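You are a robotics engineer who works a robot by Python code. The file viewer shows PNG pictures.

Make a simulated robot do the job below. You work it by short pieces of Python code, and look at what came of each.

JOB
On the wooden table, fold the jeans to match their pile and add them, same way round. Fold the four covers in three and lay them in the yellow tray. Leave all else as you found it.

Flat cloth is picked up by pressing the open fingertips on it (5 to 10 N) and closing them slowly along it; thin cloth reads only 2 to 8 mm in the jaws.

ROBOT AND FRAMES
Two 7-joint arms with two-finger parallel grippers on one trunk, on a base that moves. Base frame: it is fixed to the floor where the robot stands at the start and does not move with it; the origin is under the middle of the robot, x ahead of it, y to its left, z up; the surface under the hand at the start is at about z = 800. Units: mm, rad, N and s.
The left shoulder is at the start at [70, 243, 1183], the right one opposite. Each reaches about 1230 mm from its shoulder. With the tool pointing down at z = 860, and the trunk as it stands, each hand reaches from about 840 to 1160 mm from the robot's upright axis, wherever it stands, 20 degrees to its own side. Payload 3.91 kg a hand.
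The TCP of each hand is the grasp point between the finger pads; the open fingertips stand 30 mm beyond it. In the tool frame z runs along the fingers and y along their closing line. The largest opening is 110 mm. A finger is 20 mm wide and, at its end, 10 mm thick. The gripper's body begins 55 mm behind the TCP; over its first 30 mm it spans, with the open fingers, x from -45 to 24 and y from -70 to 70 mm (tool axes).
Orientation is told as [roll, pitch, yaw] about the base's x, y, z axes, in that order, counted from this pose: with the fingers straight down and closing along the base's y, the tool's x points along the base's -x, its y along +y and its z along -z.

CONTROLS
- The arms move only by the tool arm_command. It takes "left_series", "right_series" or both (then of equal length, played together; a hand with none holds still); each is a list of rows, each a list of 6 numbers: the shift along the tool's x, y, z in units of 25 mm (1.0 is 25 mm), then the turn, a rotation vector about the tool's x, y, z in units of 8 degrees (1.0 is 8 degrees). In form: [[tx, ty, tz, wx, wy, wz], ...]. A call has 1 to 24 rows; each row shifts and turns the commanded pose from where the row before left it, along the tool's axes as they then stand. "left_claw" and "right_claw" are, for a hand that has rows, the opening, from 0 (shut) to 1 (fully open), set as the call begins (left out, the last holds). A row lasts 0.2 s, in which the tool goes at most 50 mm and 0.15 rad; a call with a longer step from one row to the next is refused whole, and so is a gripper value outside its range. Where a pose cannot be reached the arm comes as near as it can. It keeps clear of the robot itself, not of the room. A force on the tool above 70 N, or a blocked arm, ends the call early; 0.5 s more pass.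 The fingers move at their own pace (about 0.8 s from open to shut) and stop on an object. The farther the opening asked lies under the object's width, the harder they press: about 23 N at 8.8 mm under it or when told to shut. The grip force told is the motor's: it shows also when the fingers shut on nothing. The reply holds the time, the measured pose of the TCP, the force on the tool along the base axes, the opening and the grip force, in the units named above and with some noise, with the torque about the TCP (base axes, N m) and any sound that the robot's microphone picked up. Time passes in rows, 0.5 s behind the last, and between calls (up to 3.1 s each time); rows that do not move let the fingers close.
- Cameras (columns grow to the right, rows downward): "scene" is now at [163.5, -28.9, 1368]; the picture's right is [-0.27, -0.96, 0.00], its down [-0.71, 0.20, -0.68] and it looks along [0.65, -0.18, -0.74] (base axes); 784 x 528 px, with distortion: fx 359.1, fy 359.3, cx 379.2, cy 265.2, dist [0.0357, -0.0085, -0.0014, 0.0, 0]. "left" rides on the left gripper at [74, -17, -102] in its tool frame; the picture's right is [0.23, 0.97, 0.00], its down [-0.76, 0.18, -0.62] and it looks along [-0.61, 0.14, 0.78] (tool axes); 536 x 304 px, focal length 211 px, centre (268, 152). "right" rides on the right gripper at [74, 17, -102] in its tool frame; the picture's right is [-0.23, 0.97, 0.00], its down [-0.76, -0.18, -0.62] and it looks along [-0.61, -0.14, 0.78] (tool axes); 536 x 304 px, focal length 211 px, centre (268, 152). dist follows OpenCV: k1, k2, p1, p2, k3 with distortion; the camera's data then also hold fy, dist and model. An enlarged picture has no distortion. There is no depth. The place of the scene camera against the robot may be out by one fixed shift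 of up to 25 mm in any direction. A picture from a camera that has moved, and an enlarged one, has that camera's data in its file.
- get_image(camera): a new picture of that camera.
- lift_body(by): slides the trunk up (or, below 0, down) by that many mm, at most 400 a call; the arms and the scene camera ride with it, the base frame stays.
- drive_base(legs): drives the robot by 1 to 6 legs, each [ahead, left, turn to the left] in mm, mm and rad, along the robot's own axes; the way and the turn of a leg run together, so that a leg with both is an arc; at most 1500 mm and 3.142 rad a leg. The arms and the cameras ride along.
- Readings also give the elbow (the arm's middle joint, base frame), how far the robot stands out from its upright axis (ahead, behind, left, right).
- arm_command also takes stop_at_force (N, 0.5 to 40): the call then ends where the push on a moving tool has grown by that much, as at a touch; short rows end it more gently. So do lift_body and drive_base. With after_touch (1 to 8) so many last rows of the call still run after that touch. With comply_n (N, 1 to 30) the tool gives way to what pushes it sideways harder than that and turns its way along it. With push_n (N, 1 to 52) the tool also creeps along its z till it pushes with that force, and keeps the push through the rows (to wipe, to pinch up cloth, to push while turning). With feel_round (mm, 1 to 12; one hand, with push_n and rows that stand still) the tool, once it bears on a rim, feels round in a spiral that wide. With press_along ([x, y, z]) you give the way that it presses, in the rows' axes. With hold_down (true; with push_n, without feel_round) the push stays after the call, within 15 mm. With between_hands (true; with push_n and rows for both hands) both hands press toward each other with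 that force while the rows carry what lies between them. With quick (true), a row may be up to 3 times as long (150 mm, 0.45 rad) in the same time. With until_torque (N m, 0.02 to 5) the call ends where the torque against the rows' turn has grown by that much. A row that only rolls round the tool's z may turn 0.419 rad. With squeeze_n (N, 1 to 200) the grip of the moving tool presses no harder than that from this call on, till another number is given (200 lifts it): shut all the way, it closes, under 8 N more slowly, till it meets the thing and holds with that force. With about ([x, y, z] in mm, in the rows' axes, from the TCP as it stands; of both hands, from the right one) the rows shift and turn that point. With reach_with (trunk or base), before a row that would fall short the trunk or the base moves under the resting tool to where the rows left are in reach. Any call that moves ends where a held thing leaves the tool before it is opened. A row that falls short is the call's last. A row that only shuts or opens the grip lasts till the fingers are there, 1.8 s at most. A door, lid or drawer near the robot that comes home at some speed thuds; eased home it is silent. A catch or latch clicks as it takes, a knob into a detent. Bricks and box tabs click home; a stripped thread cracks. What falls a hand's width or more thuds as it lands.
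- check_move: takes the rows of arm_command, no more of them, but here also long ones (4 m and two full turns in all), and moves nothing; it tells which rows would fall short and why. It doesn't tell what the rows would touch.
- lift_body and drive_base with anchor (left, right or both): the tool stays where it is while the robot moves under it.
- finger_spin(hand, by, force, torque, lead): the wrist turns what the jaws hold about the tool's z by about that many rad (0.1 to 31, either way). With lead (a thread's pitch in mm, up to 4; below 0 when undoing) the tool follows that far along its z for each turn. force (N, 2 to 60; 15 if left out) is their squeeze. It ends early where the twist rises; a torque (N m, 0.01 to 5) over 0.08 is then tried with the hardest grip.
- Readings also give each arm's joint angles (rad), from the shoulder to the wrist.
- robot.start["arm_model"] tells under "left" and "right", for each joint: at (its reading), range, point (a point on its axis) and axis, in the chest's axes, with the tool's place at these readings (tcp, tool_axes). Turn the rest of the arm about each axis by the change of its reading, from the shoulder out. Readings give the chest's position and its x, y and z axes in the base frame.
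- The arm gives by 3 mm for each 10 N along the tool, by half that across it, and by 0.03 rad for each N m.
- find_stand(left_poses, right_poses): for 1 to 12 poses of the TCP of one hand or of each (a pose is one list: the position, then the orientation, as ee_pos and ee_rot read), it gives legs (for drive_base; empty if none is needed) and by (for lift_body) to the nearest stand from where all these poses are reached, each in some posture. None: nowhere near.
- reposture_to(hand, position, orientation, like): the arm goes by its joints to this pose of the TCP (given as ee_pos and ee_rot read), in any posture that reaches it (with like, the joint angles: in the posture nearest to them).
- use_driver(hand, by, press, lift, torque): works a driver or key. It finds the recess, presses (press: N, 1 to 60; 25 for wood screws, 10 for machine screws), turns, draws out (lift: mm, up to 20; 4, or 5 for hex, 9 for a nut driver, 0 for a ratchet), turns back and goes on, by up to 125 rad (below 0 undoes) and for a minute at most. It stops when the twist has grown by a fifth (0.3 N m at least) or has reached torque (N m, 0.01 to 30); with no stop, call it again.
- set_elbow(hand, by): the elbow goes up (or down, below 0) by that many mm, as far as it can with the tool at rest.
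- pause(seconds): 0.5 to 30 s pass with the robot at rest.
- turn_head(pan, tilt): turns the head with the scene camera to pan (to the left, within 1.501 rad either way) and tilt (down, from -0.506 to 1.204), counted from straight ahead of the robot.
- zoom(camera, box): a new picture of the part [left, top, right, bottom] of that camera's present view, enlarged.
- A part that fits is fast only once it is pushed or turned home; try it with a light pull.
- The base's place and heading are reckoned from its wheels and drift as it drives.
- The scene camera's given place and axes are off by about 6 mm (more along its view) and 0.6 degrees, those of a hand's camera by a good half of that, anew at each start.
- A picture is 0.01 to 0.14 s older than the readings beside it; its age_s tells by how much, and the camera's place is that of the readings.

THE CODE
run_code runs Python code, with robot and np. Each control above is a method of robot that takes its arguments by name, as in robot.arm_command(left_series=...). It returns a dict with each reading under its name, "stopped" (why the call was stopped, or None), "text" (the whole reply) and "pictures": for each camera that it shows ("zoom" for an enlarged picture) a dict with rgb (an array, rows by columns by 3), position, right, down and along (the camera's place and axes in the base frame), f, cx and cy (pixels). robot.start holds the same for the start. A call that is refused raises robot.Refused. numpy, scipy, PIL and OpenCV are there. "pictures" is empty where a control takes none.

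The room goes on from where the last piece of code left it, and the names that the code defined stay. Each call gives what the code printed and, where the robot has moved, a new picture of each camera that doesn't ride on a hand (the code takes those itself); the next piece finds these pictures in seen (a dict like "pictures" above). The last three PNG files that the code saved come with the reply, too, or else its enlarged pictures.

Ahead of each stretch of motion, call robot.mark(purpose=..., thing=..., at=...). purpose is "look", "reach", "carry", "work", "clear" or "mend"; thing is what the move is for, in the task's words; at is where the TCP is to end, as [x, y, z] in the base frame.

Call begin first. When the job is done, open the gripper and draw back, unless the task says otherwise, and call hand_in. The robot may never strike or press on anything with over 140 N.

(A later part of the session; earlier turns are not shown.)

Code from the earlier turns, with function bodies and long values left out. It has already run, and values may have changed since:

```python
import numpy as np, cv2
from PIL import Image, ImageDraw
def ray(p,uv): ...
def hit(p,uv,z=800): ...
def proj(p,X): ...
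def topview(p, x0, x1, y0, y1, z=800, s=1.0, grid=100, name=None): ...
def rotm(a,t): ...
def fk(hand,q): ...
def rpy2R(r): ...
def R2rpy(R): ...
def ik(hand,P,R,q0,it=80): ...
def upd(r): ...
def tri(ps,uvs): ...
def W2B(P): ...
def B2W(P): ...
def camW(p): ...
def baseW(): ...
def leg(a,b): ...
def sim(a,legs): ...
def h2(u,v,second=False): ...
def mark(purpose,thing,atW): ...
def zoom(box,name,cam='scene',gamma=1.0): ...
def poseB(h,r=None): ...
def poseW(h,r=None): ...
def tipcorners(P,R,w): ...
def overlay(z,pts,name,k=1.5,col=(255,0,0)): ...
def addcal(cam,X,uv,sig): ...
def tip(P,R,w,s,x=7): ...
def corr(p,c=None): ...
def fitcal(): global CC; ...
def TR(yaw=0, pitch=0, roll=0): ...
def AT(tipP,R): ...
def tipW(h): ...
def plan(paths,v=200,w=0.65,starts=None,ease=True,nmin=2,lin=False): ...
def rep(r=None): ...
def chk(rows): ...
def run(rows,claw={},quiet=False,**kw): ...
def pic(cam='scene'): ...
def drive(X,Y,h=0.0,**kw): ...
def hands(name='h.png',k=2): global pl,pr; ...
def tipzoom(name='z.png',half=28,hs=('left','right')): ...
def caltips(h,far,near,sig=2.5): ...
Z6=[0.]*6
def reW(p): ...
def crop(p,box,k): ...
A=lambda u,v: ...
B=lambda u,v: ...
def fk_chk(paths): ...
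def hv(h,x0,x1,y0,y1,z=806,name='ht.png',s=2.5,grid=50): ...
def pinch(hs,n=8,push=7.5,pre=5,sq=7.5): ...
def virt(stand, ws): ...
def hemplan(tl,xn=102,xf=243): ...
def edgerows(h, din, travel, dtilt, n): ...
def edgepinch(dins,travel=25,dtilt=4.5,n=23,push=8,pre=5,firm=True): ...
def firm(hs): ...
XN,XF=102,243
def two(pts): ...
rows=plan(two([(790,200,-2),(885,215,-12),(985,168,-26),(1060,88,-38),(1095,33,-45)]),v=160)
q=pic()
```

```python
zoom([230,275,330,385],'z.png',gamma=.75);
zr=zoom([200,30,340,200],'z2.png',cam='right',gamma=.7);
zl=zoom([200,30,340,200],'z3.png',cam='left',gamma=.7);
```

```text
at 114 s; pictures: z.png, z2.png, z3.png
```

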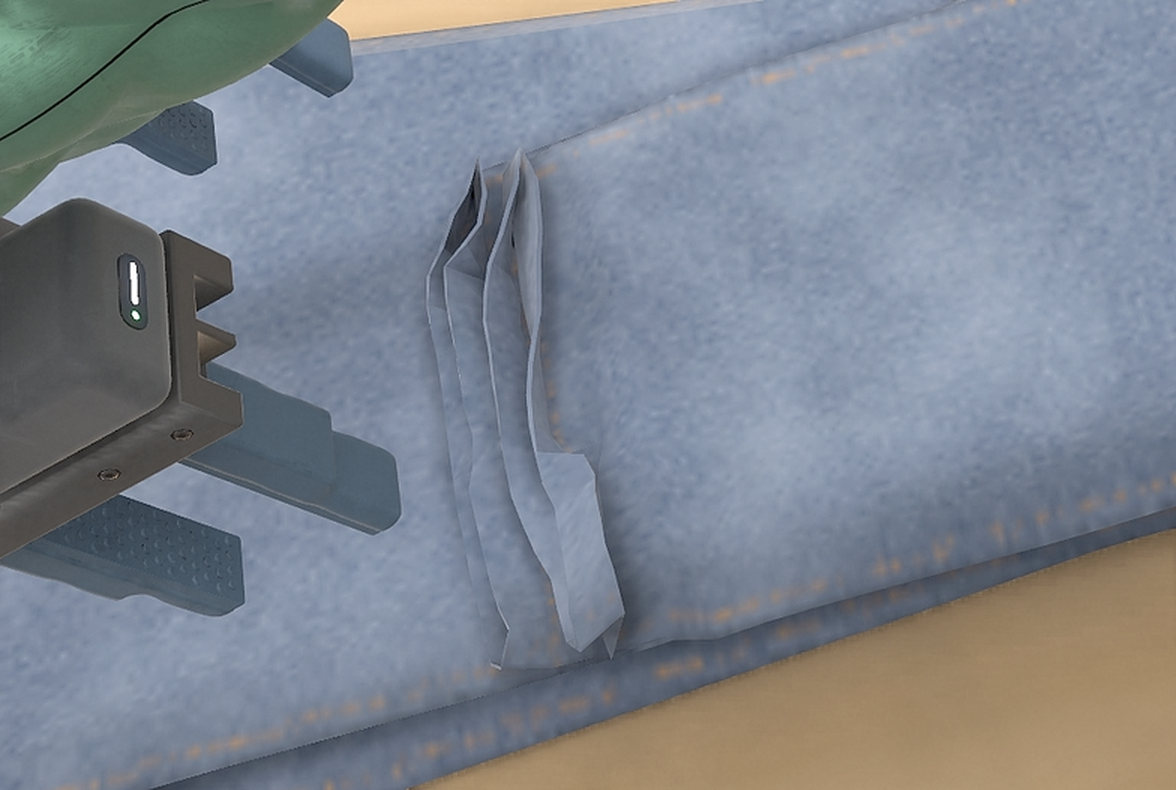

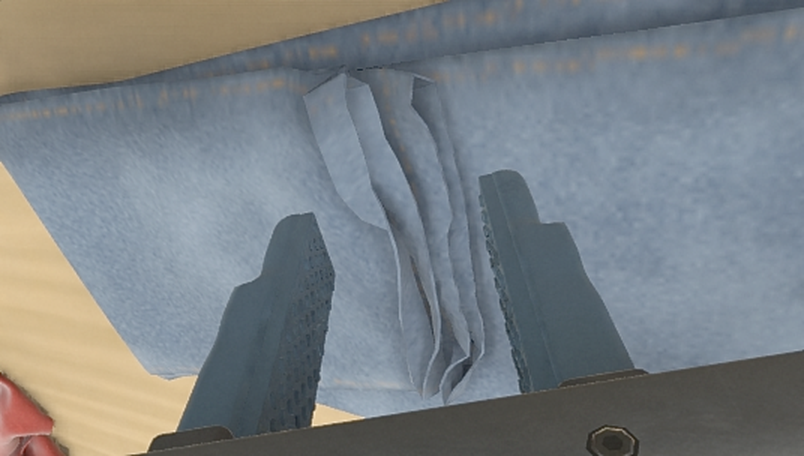

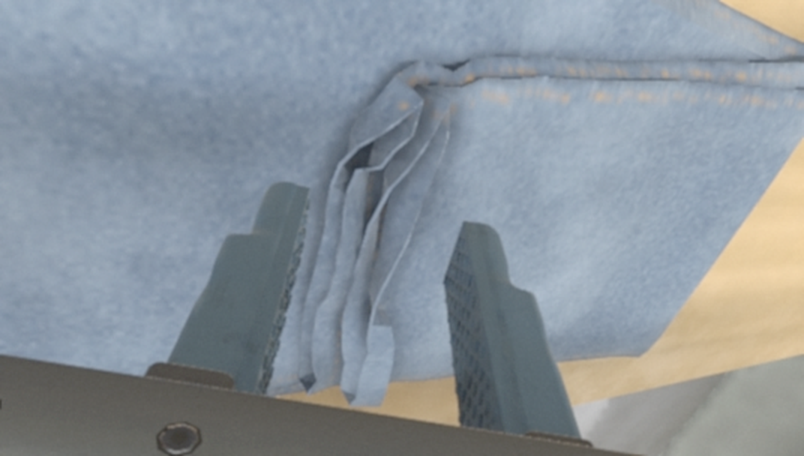

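```python
mark('work','jeans',[245,1240,900])
XN,XF=110,245
rows=plan(two([(1100,62,-25),(1080,22,-25),(1100,12,-25),(1165,8,-25),(1205,30,-20),(1240,80,-10)]),v=130)
if 'every row' in chk(rows): run(rows,claw={'left':0.03,'right':0.03})
zoom([230,275,330,385],'z.png',gamma=.75);
hands()
```

```text
14 rows: every row is in reach
L tip [ 244.8 1241.6  885.2] rpy [  10.    -0.4 -179.2] F [-0.1  0.1  0.1] w 2.4 g 0.1 elb [  20. 1699. 1268.]
R tip [ 110.8 1241.2  884.5] rpy [-9.9  0.2  0.1] F [-0.2 -0.1 -0.3] w 4.2 g 0.1 elb [ 112.  790. 1231.]
t 118.2 stopped None ["left joints allow a turn about the tool's z of: [1.047, -5.061]", "right joints allow a turn about the tool's z of: [1.571, -4.712]"]
at 118 s; pictures: scene, z.png, h.png
```

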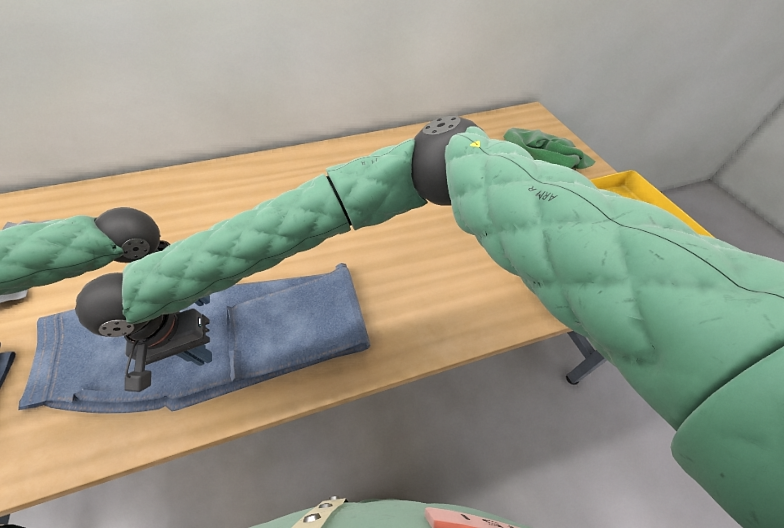

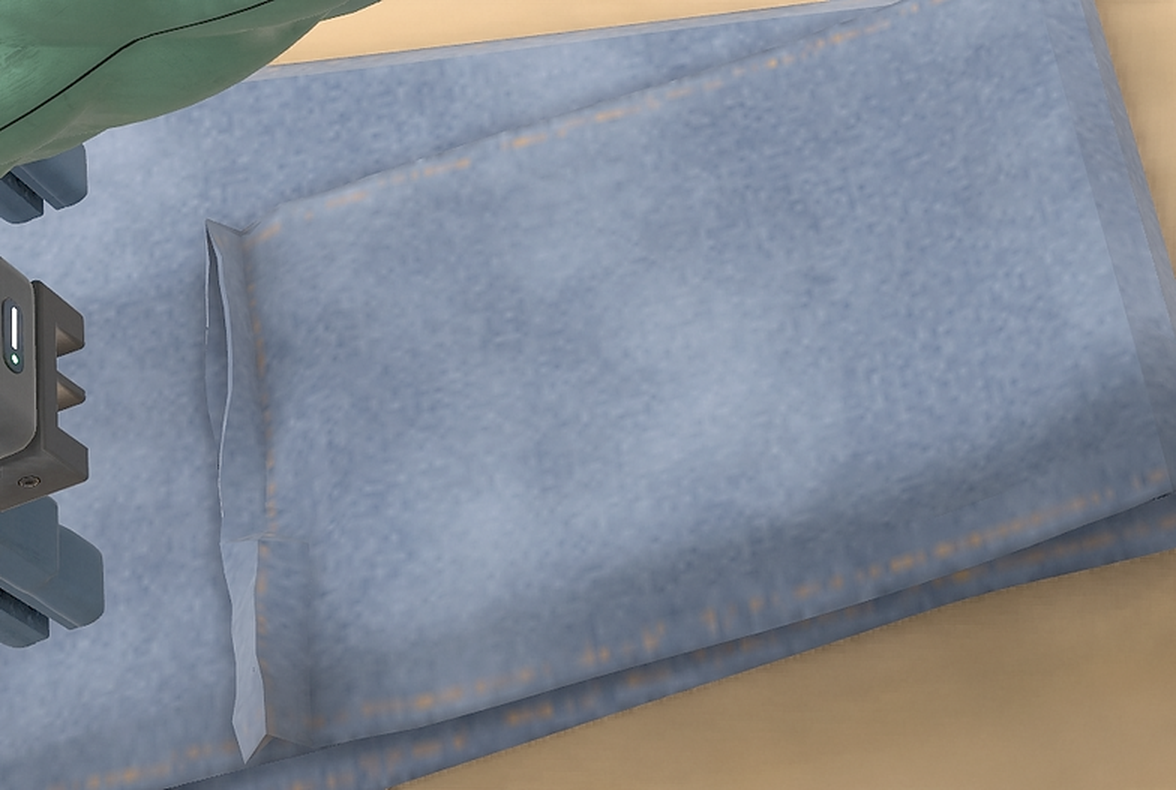

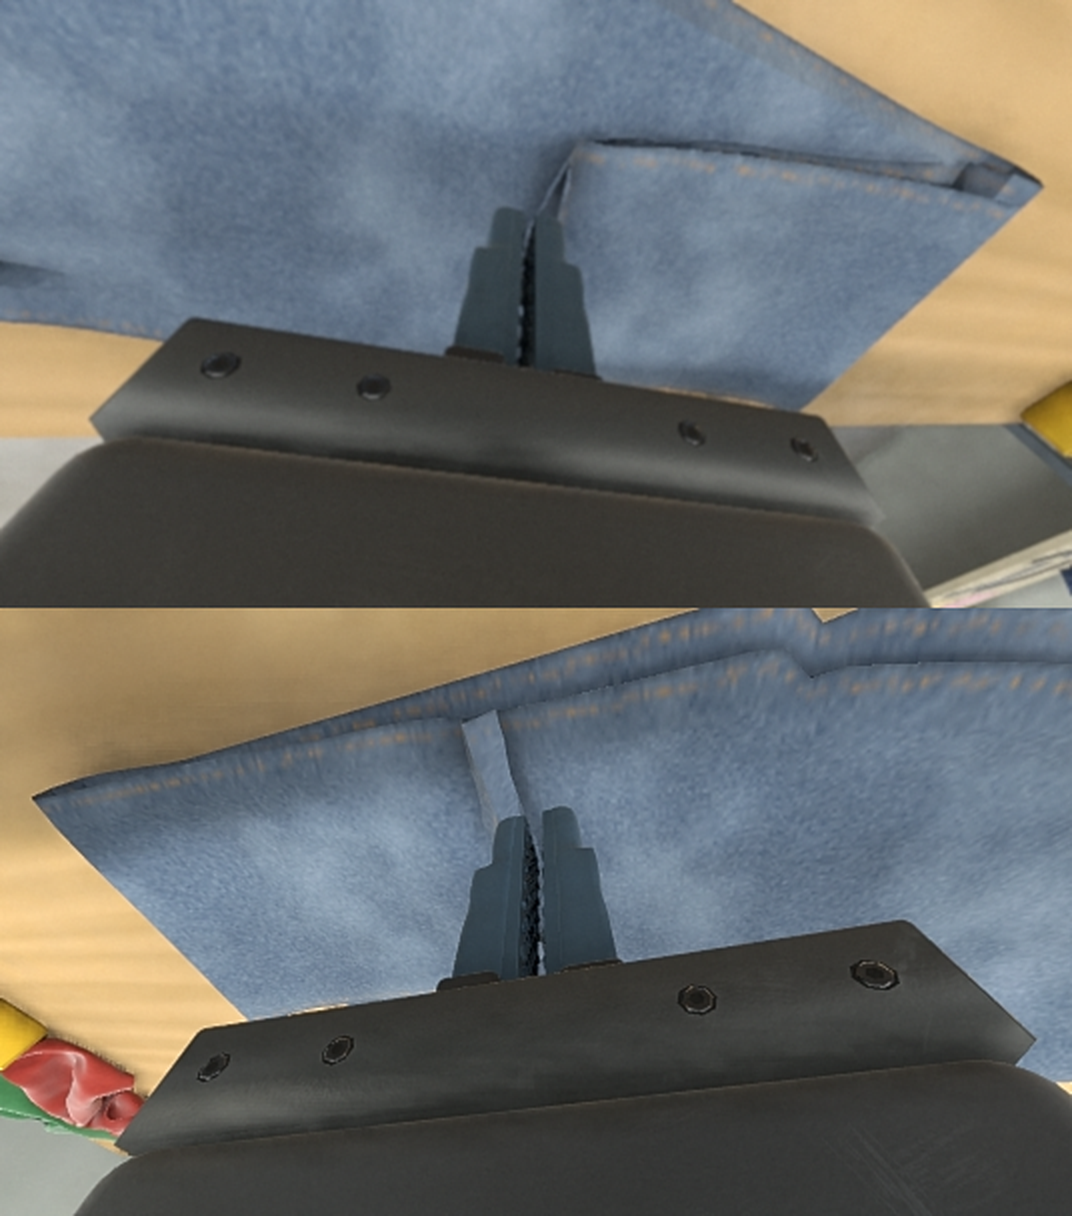

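```python
q=pic(); topview(q,0,450,700,1700,z=812,s=1.4,grid=50,name='top0.png');
zoom([215,250,395,400],'z.png',gamma=.75);
zoom([260,40,536,200],'z3.png',cam='left',gamma=.7);
```

```text
at 118 s; pictures: top0.png, z.png, z3.png
```

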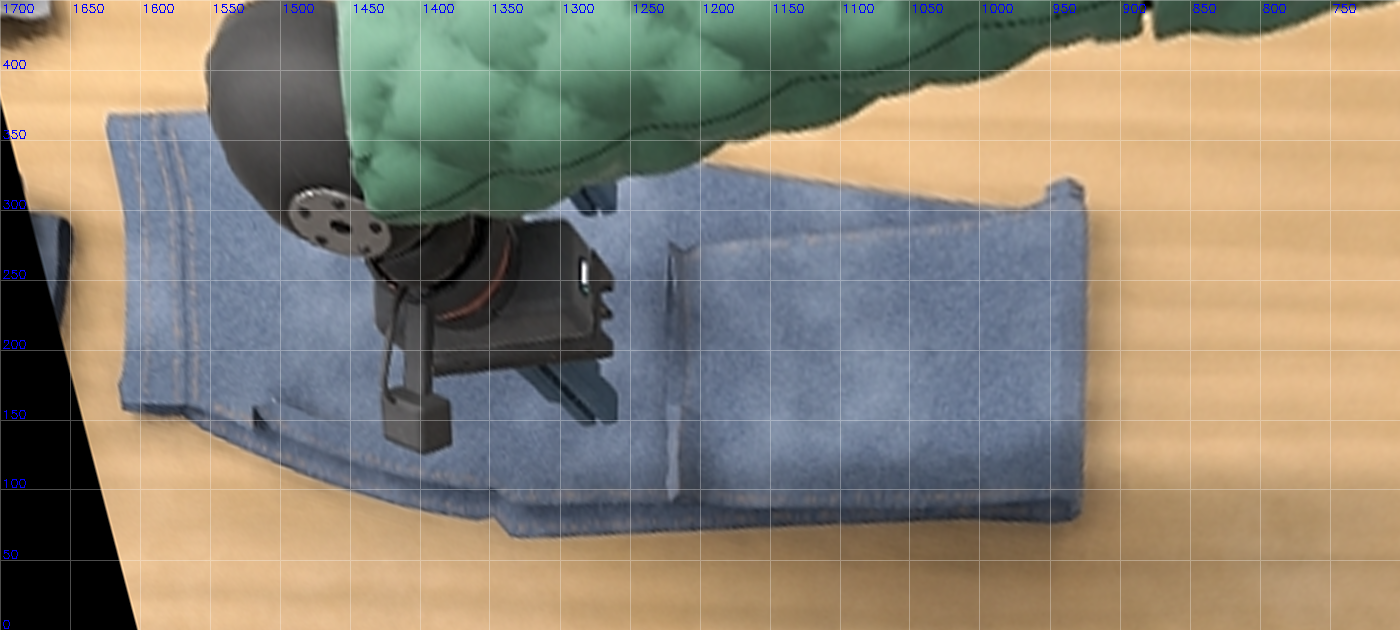

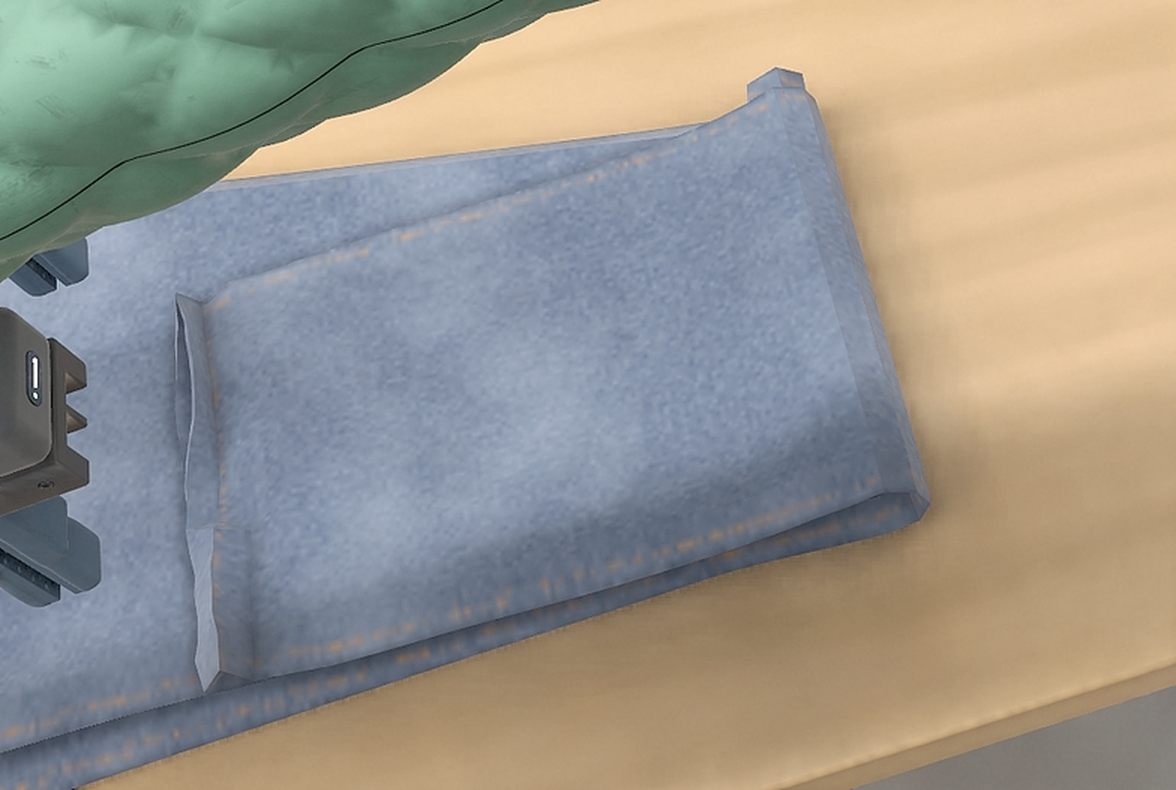

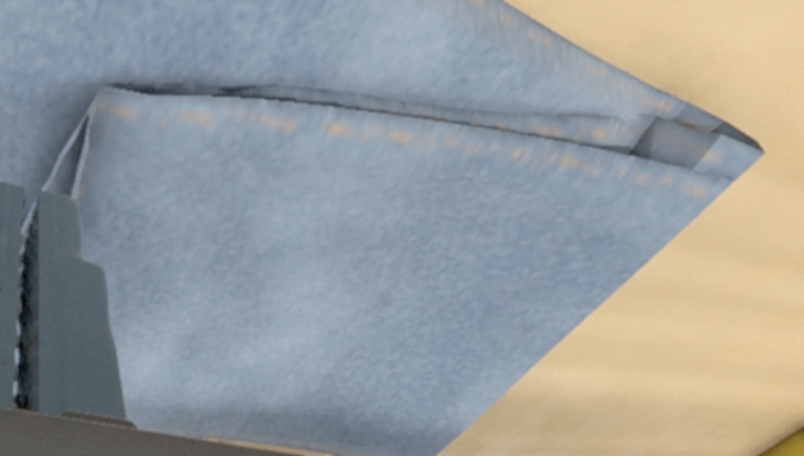

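```python
z1=zoom([280,55,380,110],'z.png',cam='left',gamma=.7)
z2=zoom([440,60,536,120],'z2.png',cam='left',gamma=.7)
z3=zoom([10,60,130,130],'z3.png',cam='right',gamma=.6)
pl=pic('left'); print(hit(pl,[[260+220/804*276,40+90/456*160],[260+105/804*276,40+88/456*160],[260+645/804*276,40+118/456*160],[260+760/804*276,40+150/456*160]],815).round())
```

```text
[[ 268. 1164.  815.]
 [ 261. 1205.  815.]
 [ 292.  977.  815.]
 [ 291.  899.  815.]]
at 118 s; pictures: z.png, z2.png, z3.png
```

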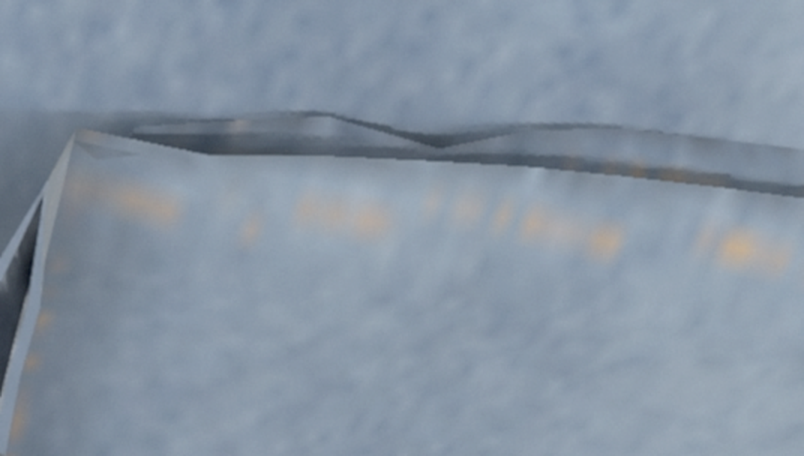

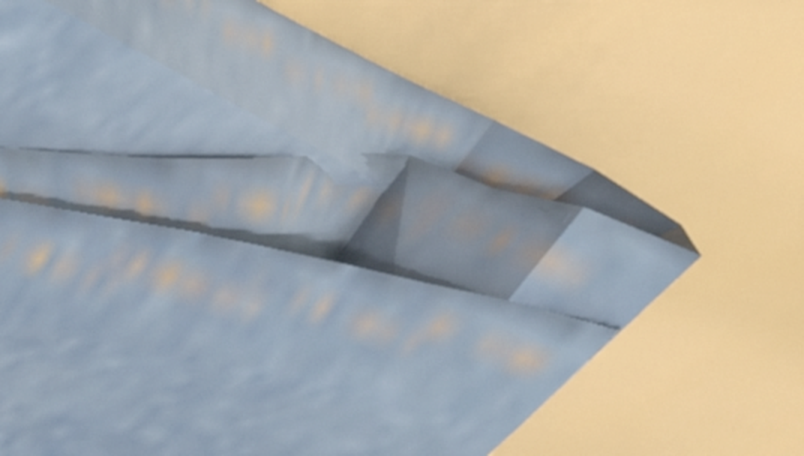

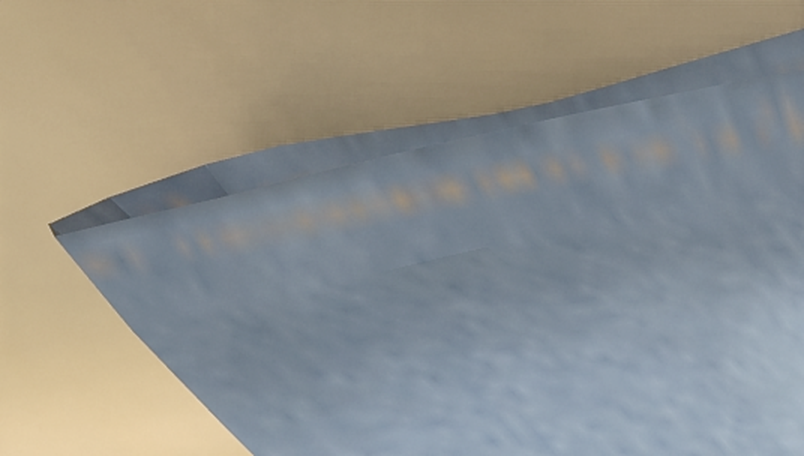

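```python
zs=corr(zoom([315,250,395,365],'z.png',gamma=.75))
print(zs['rgb'].shape)
```

```text
(527, 784, 3)
at 118 s; pictures: z.png
```

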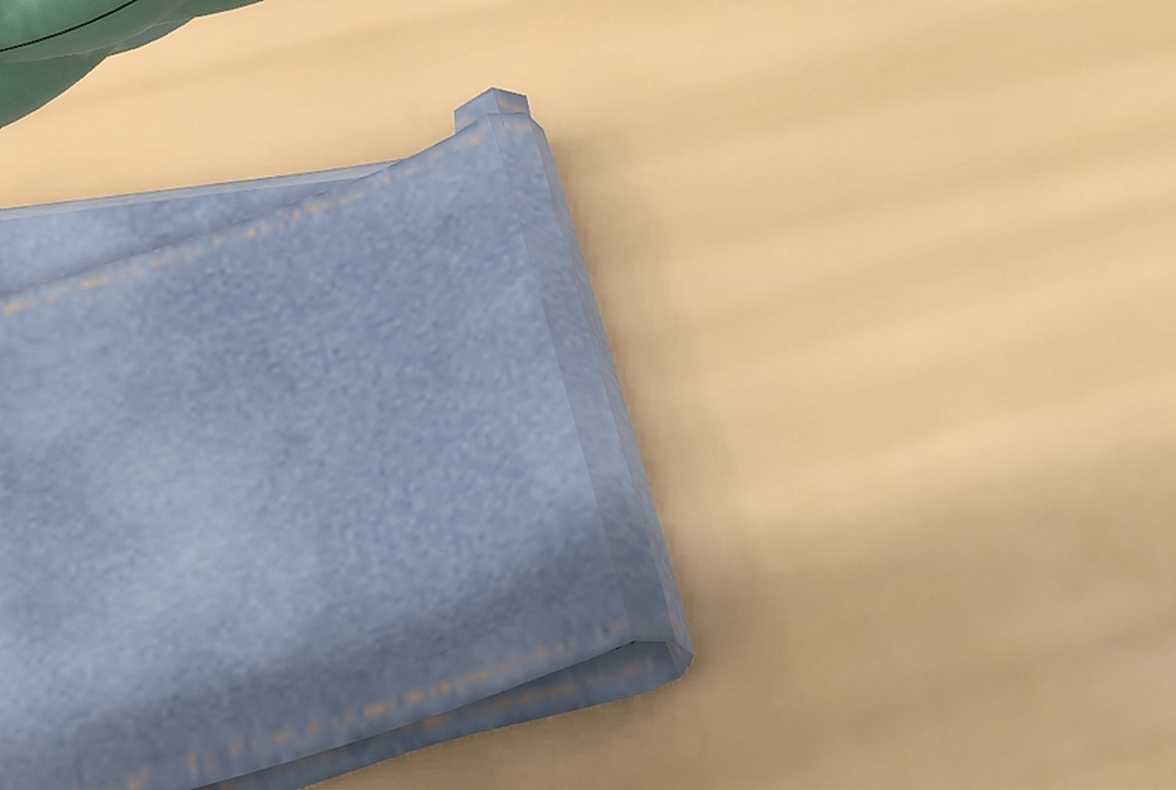

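```python
for a_,b_ in[((455,110),(405,160)),((455,110),(582,207)),((492,88),(582,207)),((492,88),(700,255)),((527,96),(700,255)),((497,113),(620,326)),((533,115),(620,326))]:
    print(a_,b_,*[np.round(x,1) for x in tri([zs,z2],[B(*a_),B(*b_)])])
for a_,b_ in[((636,641),(57,236)),((668,641),(57,236)),((668,641),(50,225)),((692,655),(50,225)),((692,655),(112,197)),((680,678),(112,197)),((680,678),(207,165))]:
    print(a_,b_,*[np.round(x,1) for x in tri([zs,z3],[B(*a_),B(*b_)])])
```

```text
(455, 110) (405, 160) [300.9 957.2 814.1] [12.2 12.2]
(455, 110) (582, 207) [297.7 954.4 831.2] [3.7 3.7]
(492, 88) (582, 207) [300.4 941.1 827.7] [8.7 8.7]
(492, 88) (700, 255) [296.7 940.1 840.5] [3.5 3.5]
(527, 96) (700, 255) [295.3 927.9 833.8] [2.9 2.9]
(497, 113) (620, 326) [284.9 941.2 840.8] [3.8 3.8]
(533, 115) (620, 326) [283.9 928.7 834.8] [4.4 4.4]
(636, 641) (57, 236) [ 74.2 946.6 842.9] [4.9 4.9]
(668, 641) (57, 236) [ 74.6 936.6 837.4] [4.1 4.1]
(668, 641) (50, 225) [ 73.5 936.8 837.5] [5.1 5.1]
(692, 655) (50, 225) [ 71.8 930.  832.7] [2.5 2.5]
(692, 655) (112, 197) [ 73.6 929.4 822.3] [4.9 4.9]
(680, 678) (112, 197) [ 70.3 934.7 823.6] [1.7 1.7]
(680, 678) (207, 165) [ 74.  933.6 807.3] [4.6 4.6]
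at 118 s; pictures: none, as the robot has not moved
```

```python
mark('mend','jeans',[188,941,846])
rows=plan({'right':[AT([150,1080,900],TR(0,0,-2)),AT([188,945,872],TR(0,0,5)),AT([188,941,817],TR(0,0,5))],
           'left':[AT([240,1390,915],TR(-140,0,-8)),AT([215,1480,915],TR(-105,0,-5)),AT([205,1500,915],TR(-92,0,-5))]},v=190,w=.7)
if 'every row' in chk(rows): run(rows,claw={'right':.58,'left':.57})
hv('right',60,310,820,1070,z=820)
run({'right':[Z6]*4},claw={'right':0},squeeze_n=10)
zoom([280,230,420,380],'z.png',gamma=.75);
```

```text
13 rows: every row is in reach
L tip [ 205.  1499.6  916.3] rpy [  0.1  -4.8 -91.9] F [-0.1  0.1  0.2] w 62.4 g 0.1 elb [-123. 1773. 1430.]
R tip [186.6 940.9 815.7] rpy [ 5.  -0.1 -0.2] F [-0.1  0.1  0.3] w 64.0 g 0.0 elb [  11.  484. 1220.]
t 121.3 stopped None ["left joints allow a turn about the tool's z of: [2.094, -3.84]", "right joints allow a turn about the tool's z of: [2.618, -4.363]"]
L tip [ 205.1 1499.6  916.3] rpy [  0.1  -4.8 -92. ] F [-0.   0.1  0.2] w 62.4 g 0.1 elb [-123. 1773. 1429.]
R tip [186.7 940.3 816.9] rpy [ 4.9  0.1 -0.3] F [-0.  -0.7  1.8] w 12.4 g 8.3 elb [  13.  484. 1223.]
t 125.3 stopped None ['left_mean force: [0.16, -0.12, 0.17]', 'right_mean force: [-0.04, 0.15, 1.33]', "right joints allow a turn about the tool's z of: [2.618, -4.363]"]
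at 125 s; pictures: scene, ht.png, z.png
```

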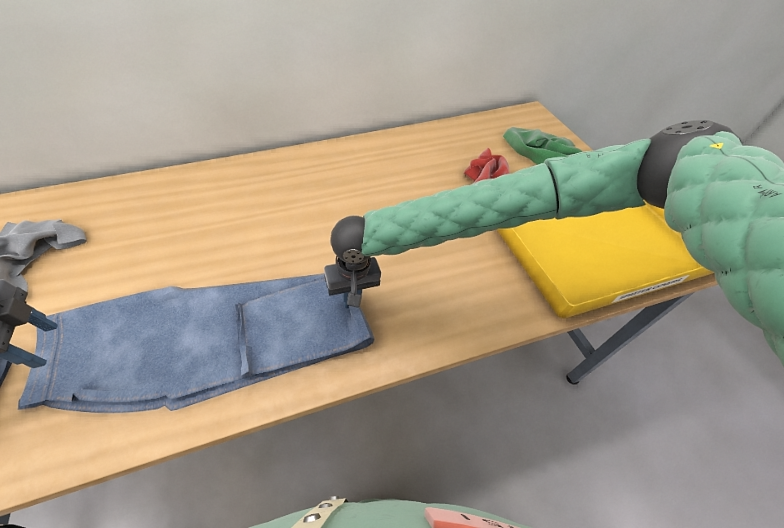

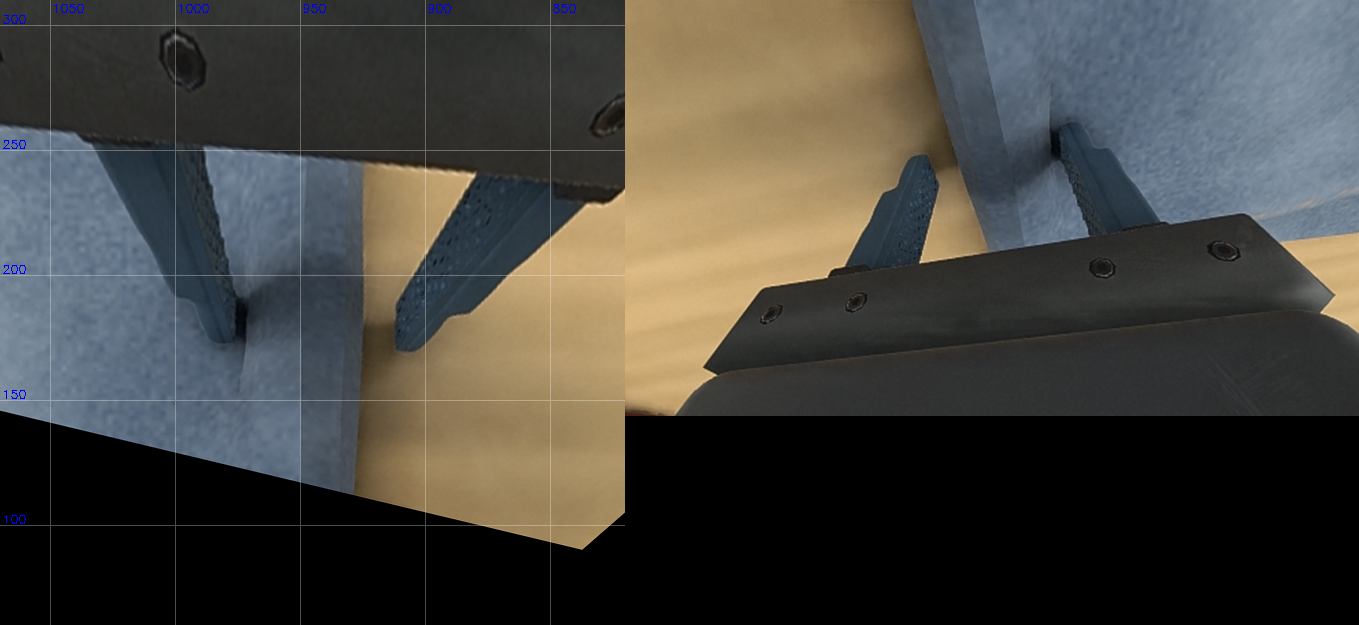

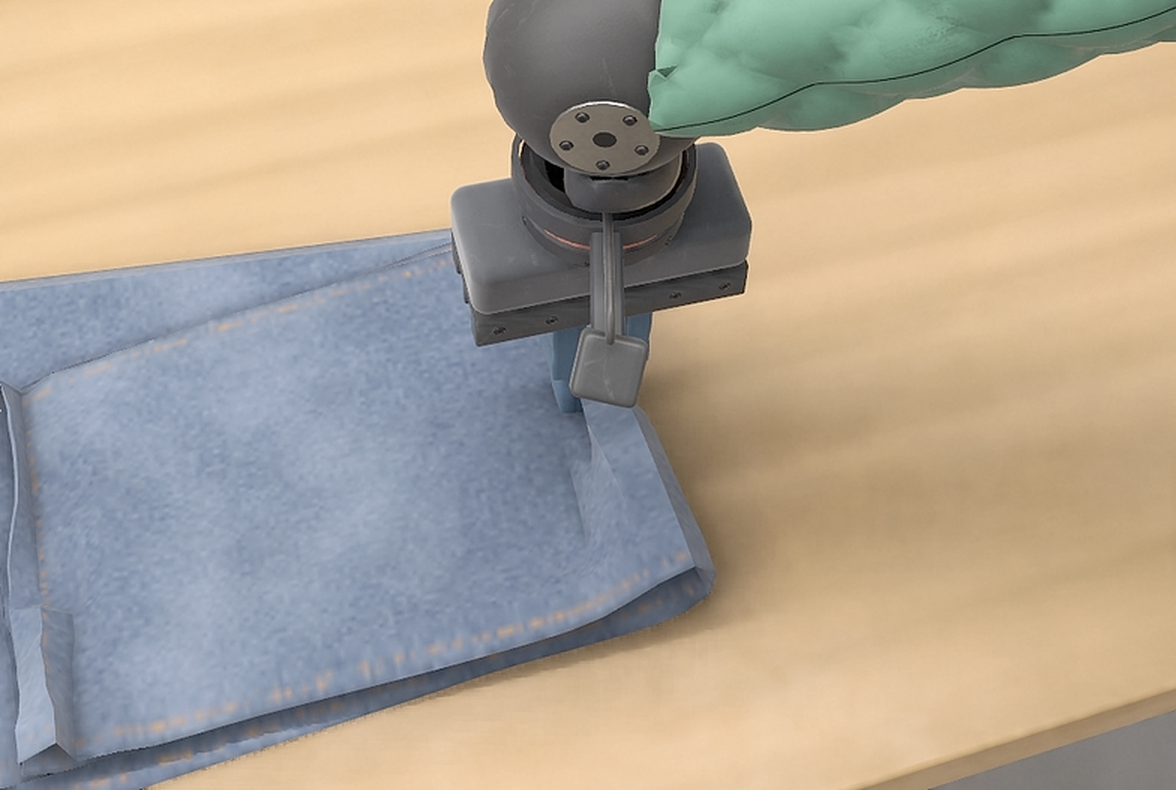

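```python
mark('mend','jeans',[187,877,840])
run(plan({'right':[AT([187,918,824],TR(0,0,28)),AT([187,900,821],TR(0,0,52))]},v=60,w=.55),quiet=True)
run({'right':[Z6]},claw={'right':.28},quiet=True)
mark('clear','jeans',[200,850,930])
run(plan({'right':[AT([187,862,838],TR(0,0,50)),AT([200,860,900],TR(15,0,25))]},v=150))
q=pic(); topview(q,0,450,700,1700,z=812,s=1.4,grid=50,name='top0.png');
zoom([225,250,405,400],'z.png',gamma=.75);
hands()
```

```text
L tip [ 204.9 1499.   916.2] rpy [  0.   -4.8 -92. ] F [0.1 0.2 0.4] w 62.4 g 0.1 elb [-123. 1773. 1429.]
R tip [200.1 860.5 900. ] rpy [24.3 -6.4 13.5] F [-0.   0.2  0.3] w 31.0 g 0.0 elb [ -86.  374. 1245.]
t 130.1 stopped None ["right joints allow a turn about the tool's z of: [2.269, -3.491]"]
at 130 s; pictures: scene, top0.png, z.png, h.png
```

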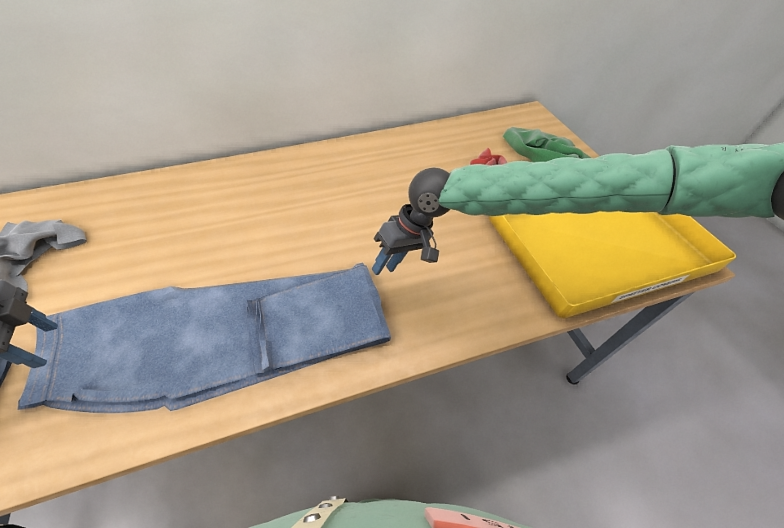

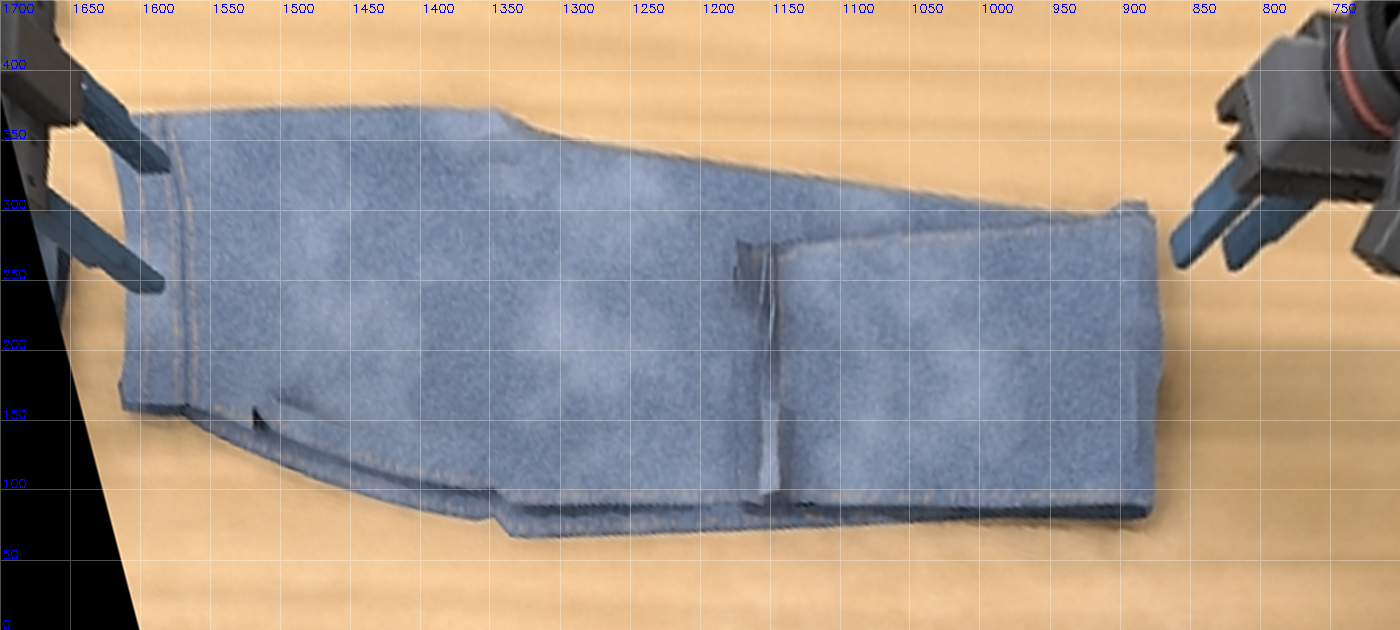

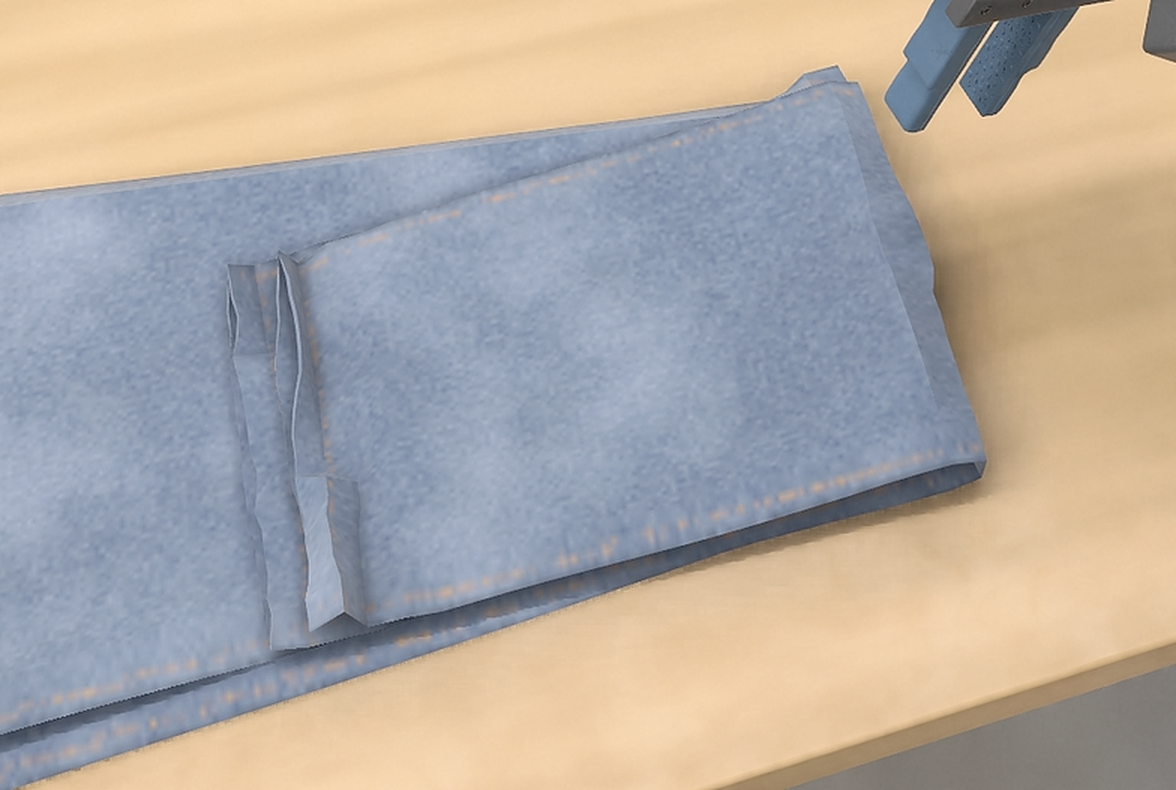

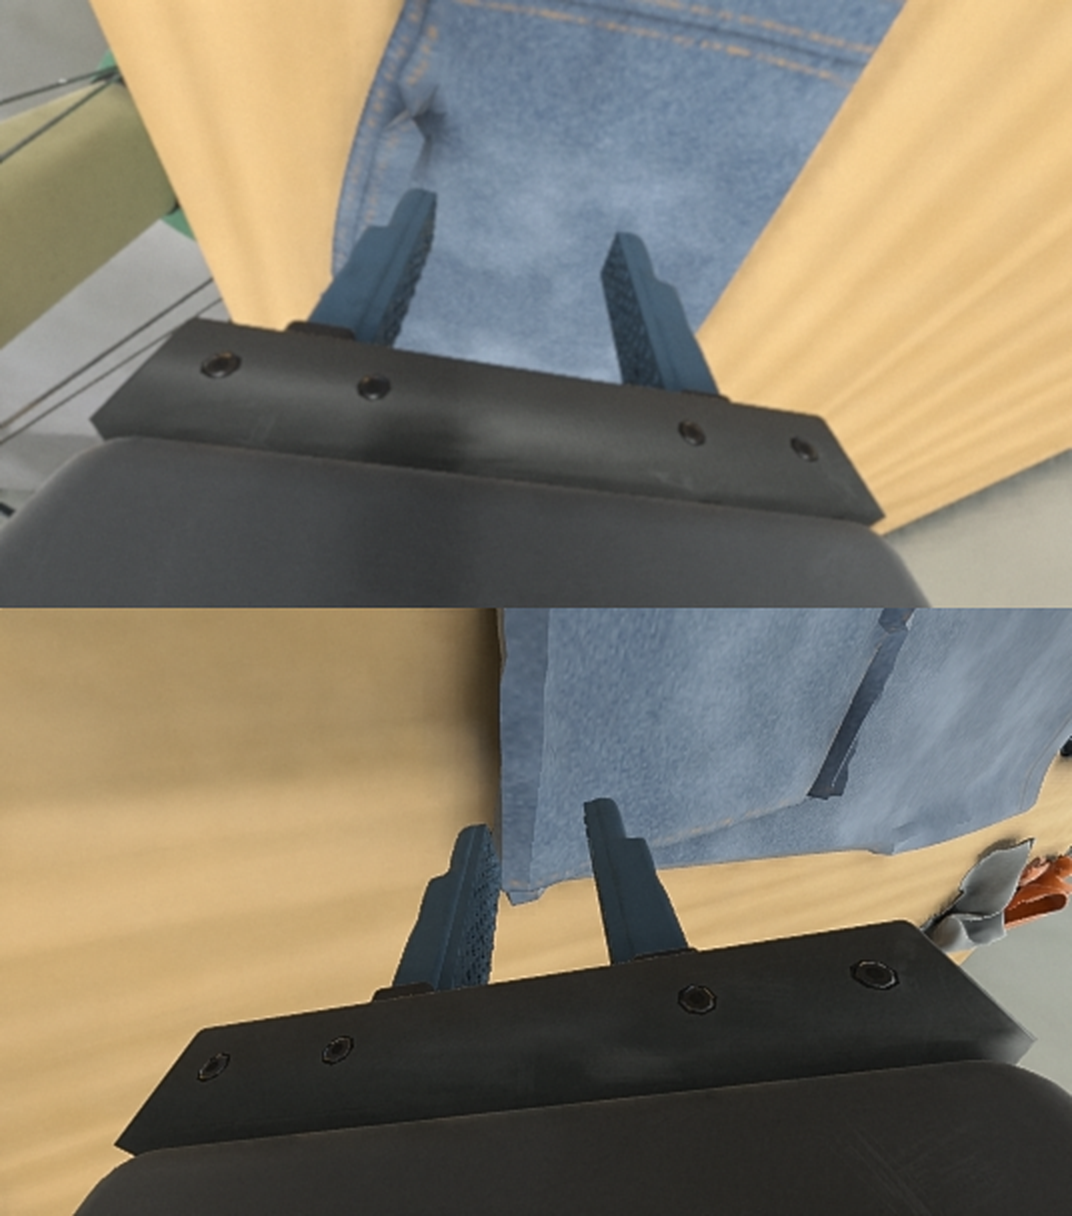

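```python
def wtwo(pts,xn=178,xf=342,yawR=0):
    return {'left':[AT([xn,y,805+h],TR(0,0,t)) for y,h,t in pts],'right':[AT([xf,y+8,805+h],TR(yawR,0,t)) for y,h,t in pts]}
pts=[(1590,55,-4.5),(1590,0,-4.5),(1450,200,-4),(1230,310,10),(1040,210,28),(907,40,45)]
for stand in([-400,1150,.3],[-400,1100,.4],[-400,1200,.2],[-430,1050,.55]):
    w=wtwo(pts); print(stand,end=' ')
    fk_chk({h:virt(stand,w[h]) for h in w})
```

```text
[-400, 1150, 0.3] left hand would fall short: row 6 (row 6: the arm would meet the robot's body; short by 112.0 mm and 0.157 rad; no clear posture reaches the last pose from here; it does with the base 0.0 mm ahead and -200.0 to the left; with reach_with the robot looks for a place from which the rows are in reach)
[-400, 1100, 0.4] left hand would fall short: row 6 (row 6: the arm would meet the robot's body; short by 112.0 mm and 0.157 rad; no clear posture reaches the last pose from here; it does with the base 0.0 mm ahead and -200.0 to the left; with reach_with the robot looks for a place from which the rows are in reach)
[-400, 1200, 0.2] left hand would fall short: row 6 (row 6: the arm would meet the robot's body; short by 112.0 mm and 0.157 rad; no clear posture reaches the last pose from here; it does with the base 0.0 mm ahead and -200.0 to the left; with reach_with the robot looks for a place from which the rows are in reach)
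[-430, 1050, 0.55] left hand would fall short: row 6 (row 6: the arm would meet the robot's body; short by 157.0 mm and 0.209 rad; no clear posture reaches the last pose from here; it does with the base 0.0 mm ahead and -200.0 to the left; with reach_with the robot looks for a place from which the rows are in reach)
at 130 s; pictures: scene
```

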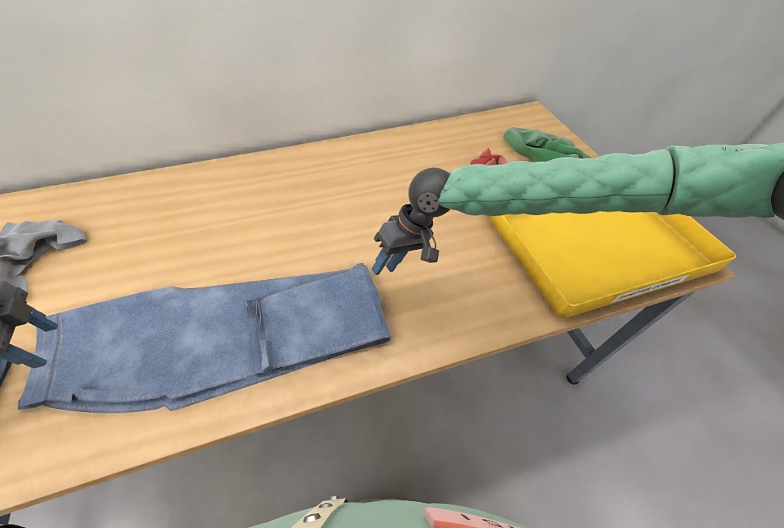

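```python
import io,contextlib
def q_chk(paths):
    f=io.StringIO()
    with contextlib.redirect_stdout(f): ok=fk_chk(paths)
    return 'OK' if ok else f.getvalue()[:130]
for tl in(25,40):
  pts=[(1590,55,-4.5),(1590,0,-4.5),(1450,200,-4),(1230,310,5),(1040,210,tl*.6),(907,40,tl)]
  for stand in([-400,1100,.2],[-400,1050,.25],[-400,1000,.35],[-450,1100,.2],[-450,1050,.3],[-400,1150,.1]):
    w=wtwo(pts); print(tl,stand,q_chk({h:virt(stand,w[h]) for h in w}))
```

```text
25 [-400, 1100, 0.2] OK
25 [-400, 1050, 0.25] right hand would fall short: row 1, 2 (row 1: joint 2 at its end (1 is at the shoulder); short by 4.0 mm and 0.017 rad; another po
25 [-400, 1000, 0.35] right hand would fall short: row 1, 2 (row 1: joint 2 at its end (1 is at the shoulder); short by 11.0 mm and 0.017 rad; another p
25 [-450, 1100, 0.2] right hand would fall short: row 1, 2 (row 1: joint 2 at its end (1 is at the shoulder); short by 6.0 mm and 0.017 rad; another po
25 [-450, 1050, 0.3] right hand would fall short: row 1, 2 (row 1: joint 2 at its end (1 is at the shoulder); short by 12.0 mm and 0.035 rad; another p
25 [-400, 1150, 0.1] OK
40 [-400, 1100, 0.2] OK
40 [-400, 1050, 0.25] right hand would fall short: row 1, 2 (row 1: joint 2 at its end (1 is at the shoulder); short by 4.0 mm and 0.017 rad; another po
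40 [-400, 1000, 0.35] right hand would fall short: row 1, 2 (row 1: joint 2 at its end (1 is at the shoulder); short by 11.0 mm and 0.017 rad; another p
40 [-450, 1100, 0.2] right hand would fall short: row 1, 2 (row 1: joint 2 at its end (1 is at the shoulder); short by 6.0 mm and 0.017 rad; another po
40 [-450, 1050, 0.3] right hand would fall short: row 1, 2 (row 1: joint 2 at its end (1 is at the shoulder); short by 12.0 mm and 0.035 rad; another p
40 [-400, 1150, 0.1] OK
at 130 s; pictures: scene
```

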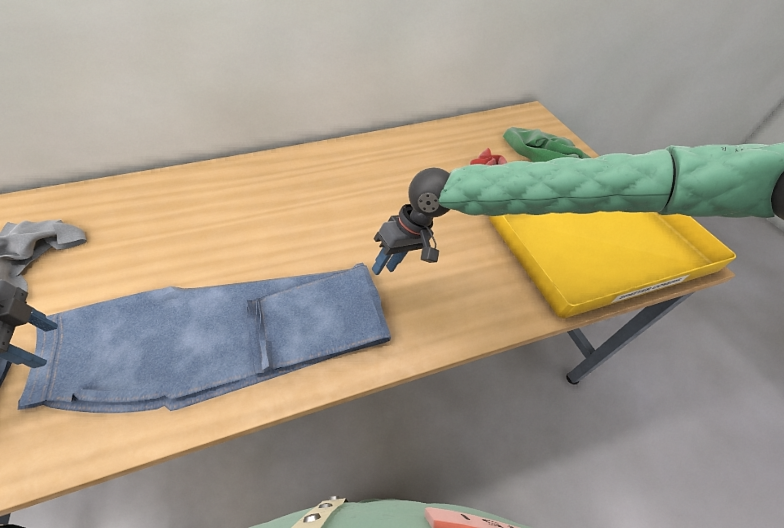

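```python
mark('reach','jeans',[342,1595,890])
drive(-395,1130,.16,anchor='left'); rep()
rows=plan(wtwo([(1586,55,-4.5)]),v=220,w=.72)
if 'every row' in chk(rows): run(rows,claw={'left':.53,'right':.53})
a=topview(pic('left'),120,420,1480,1730,z=805,s=2.5,grid=50); b=topview(pic('right'),120,420,1480,1730,z=805,s=2.5,grid=50)
Image.fromarray(np.hstack([a,b])).save('ht.png')
q=pic(); topview(q,0,450,750,1750,z=812,s=1.3,grid=50,name='top0.png');
```

```text
base [-3.932060e+02  1.131007e+03  1.530000e-01] None []
L tip [ 205.9 1497.4  916.2] rpy [  0.1  -5.1 -92.2] F [-0.3  0.3  0.3] w 62.4 g 0.0 elb [-168. 1852. 1198.]
R tip [ 225.6 1239.5  899.8] rpy [24.4 -6.4 40.2] F [-0.2 -0.   0. ] w 31.0 g 0.1 elb [ 190.  677. 1246.]
13 rows: every row is in reach
L tip [ 176.7 1587.4  859.5] rpy [-4.5  0.  -0.3] F [-0.4  0.2  0.3] w 58.3 g 0.2 elb [-239. 1871. 1186.]
R tip [ 342.  1594.6  860. ] rpy [-4.5  0.2 -0.1] F [-0.1  0.2 -0.3] w 58.0 g 0.1 elb [ 172. 1152. 1234.]
t 138.1 stopped None ["left joints allow a turn about the tool's z of: [3.665, -2.443]", "right joints allow a turn about the tool's z of: [1.745, -4.189]"]
at 138 s; pictures: scene, ht.png, top0.png
```

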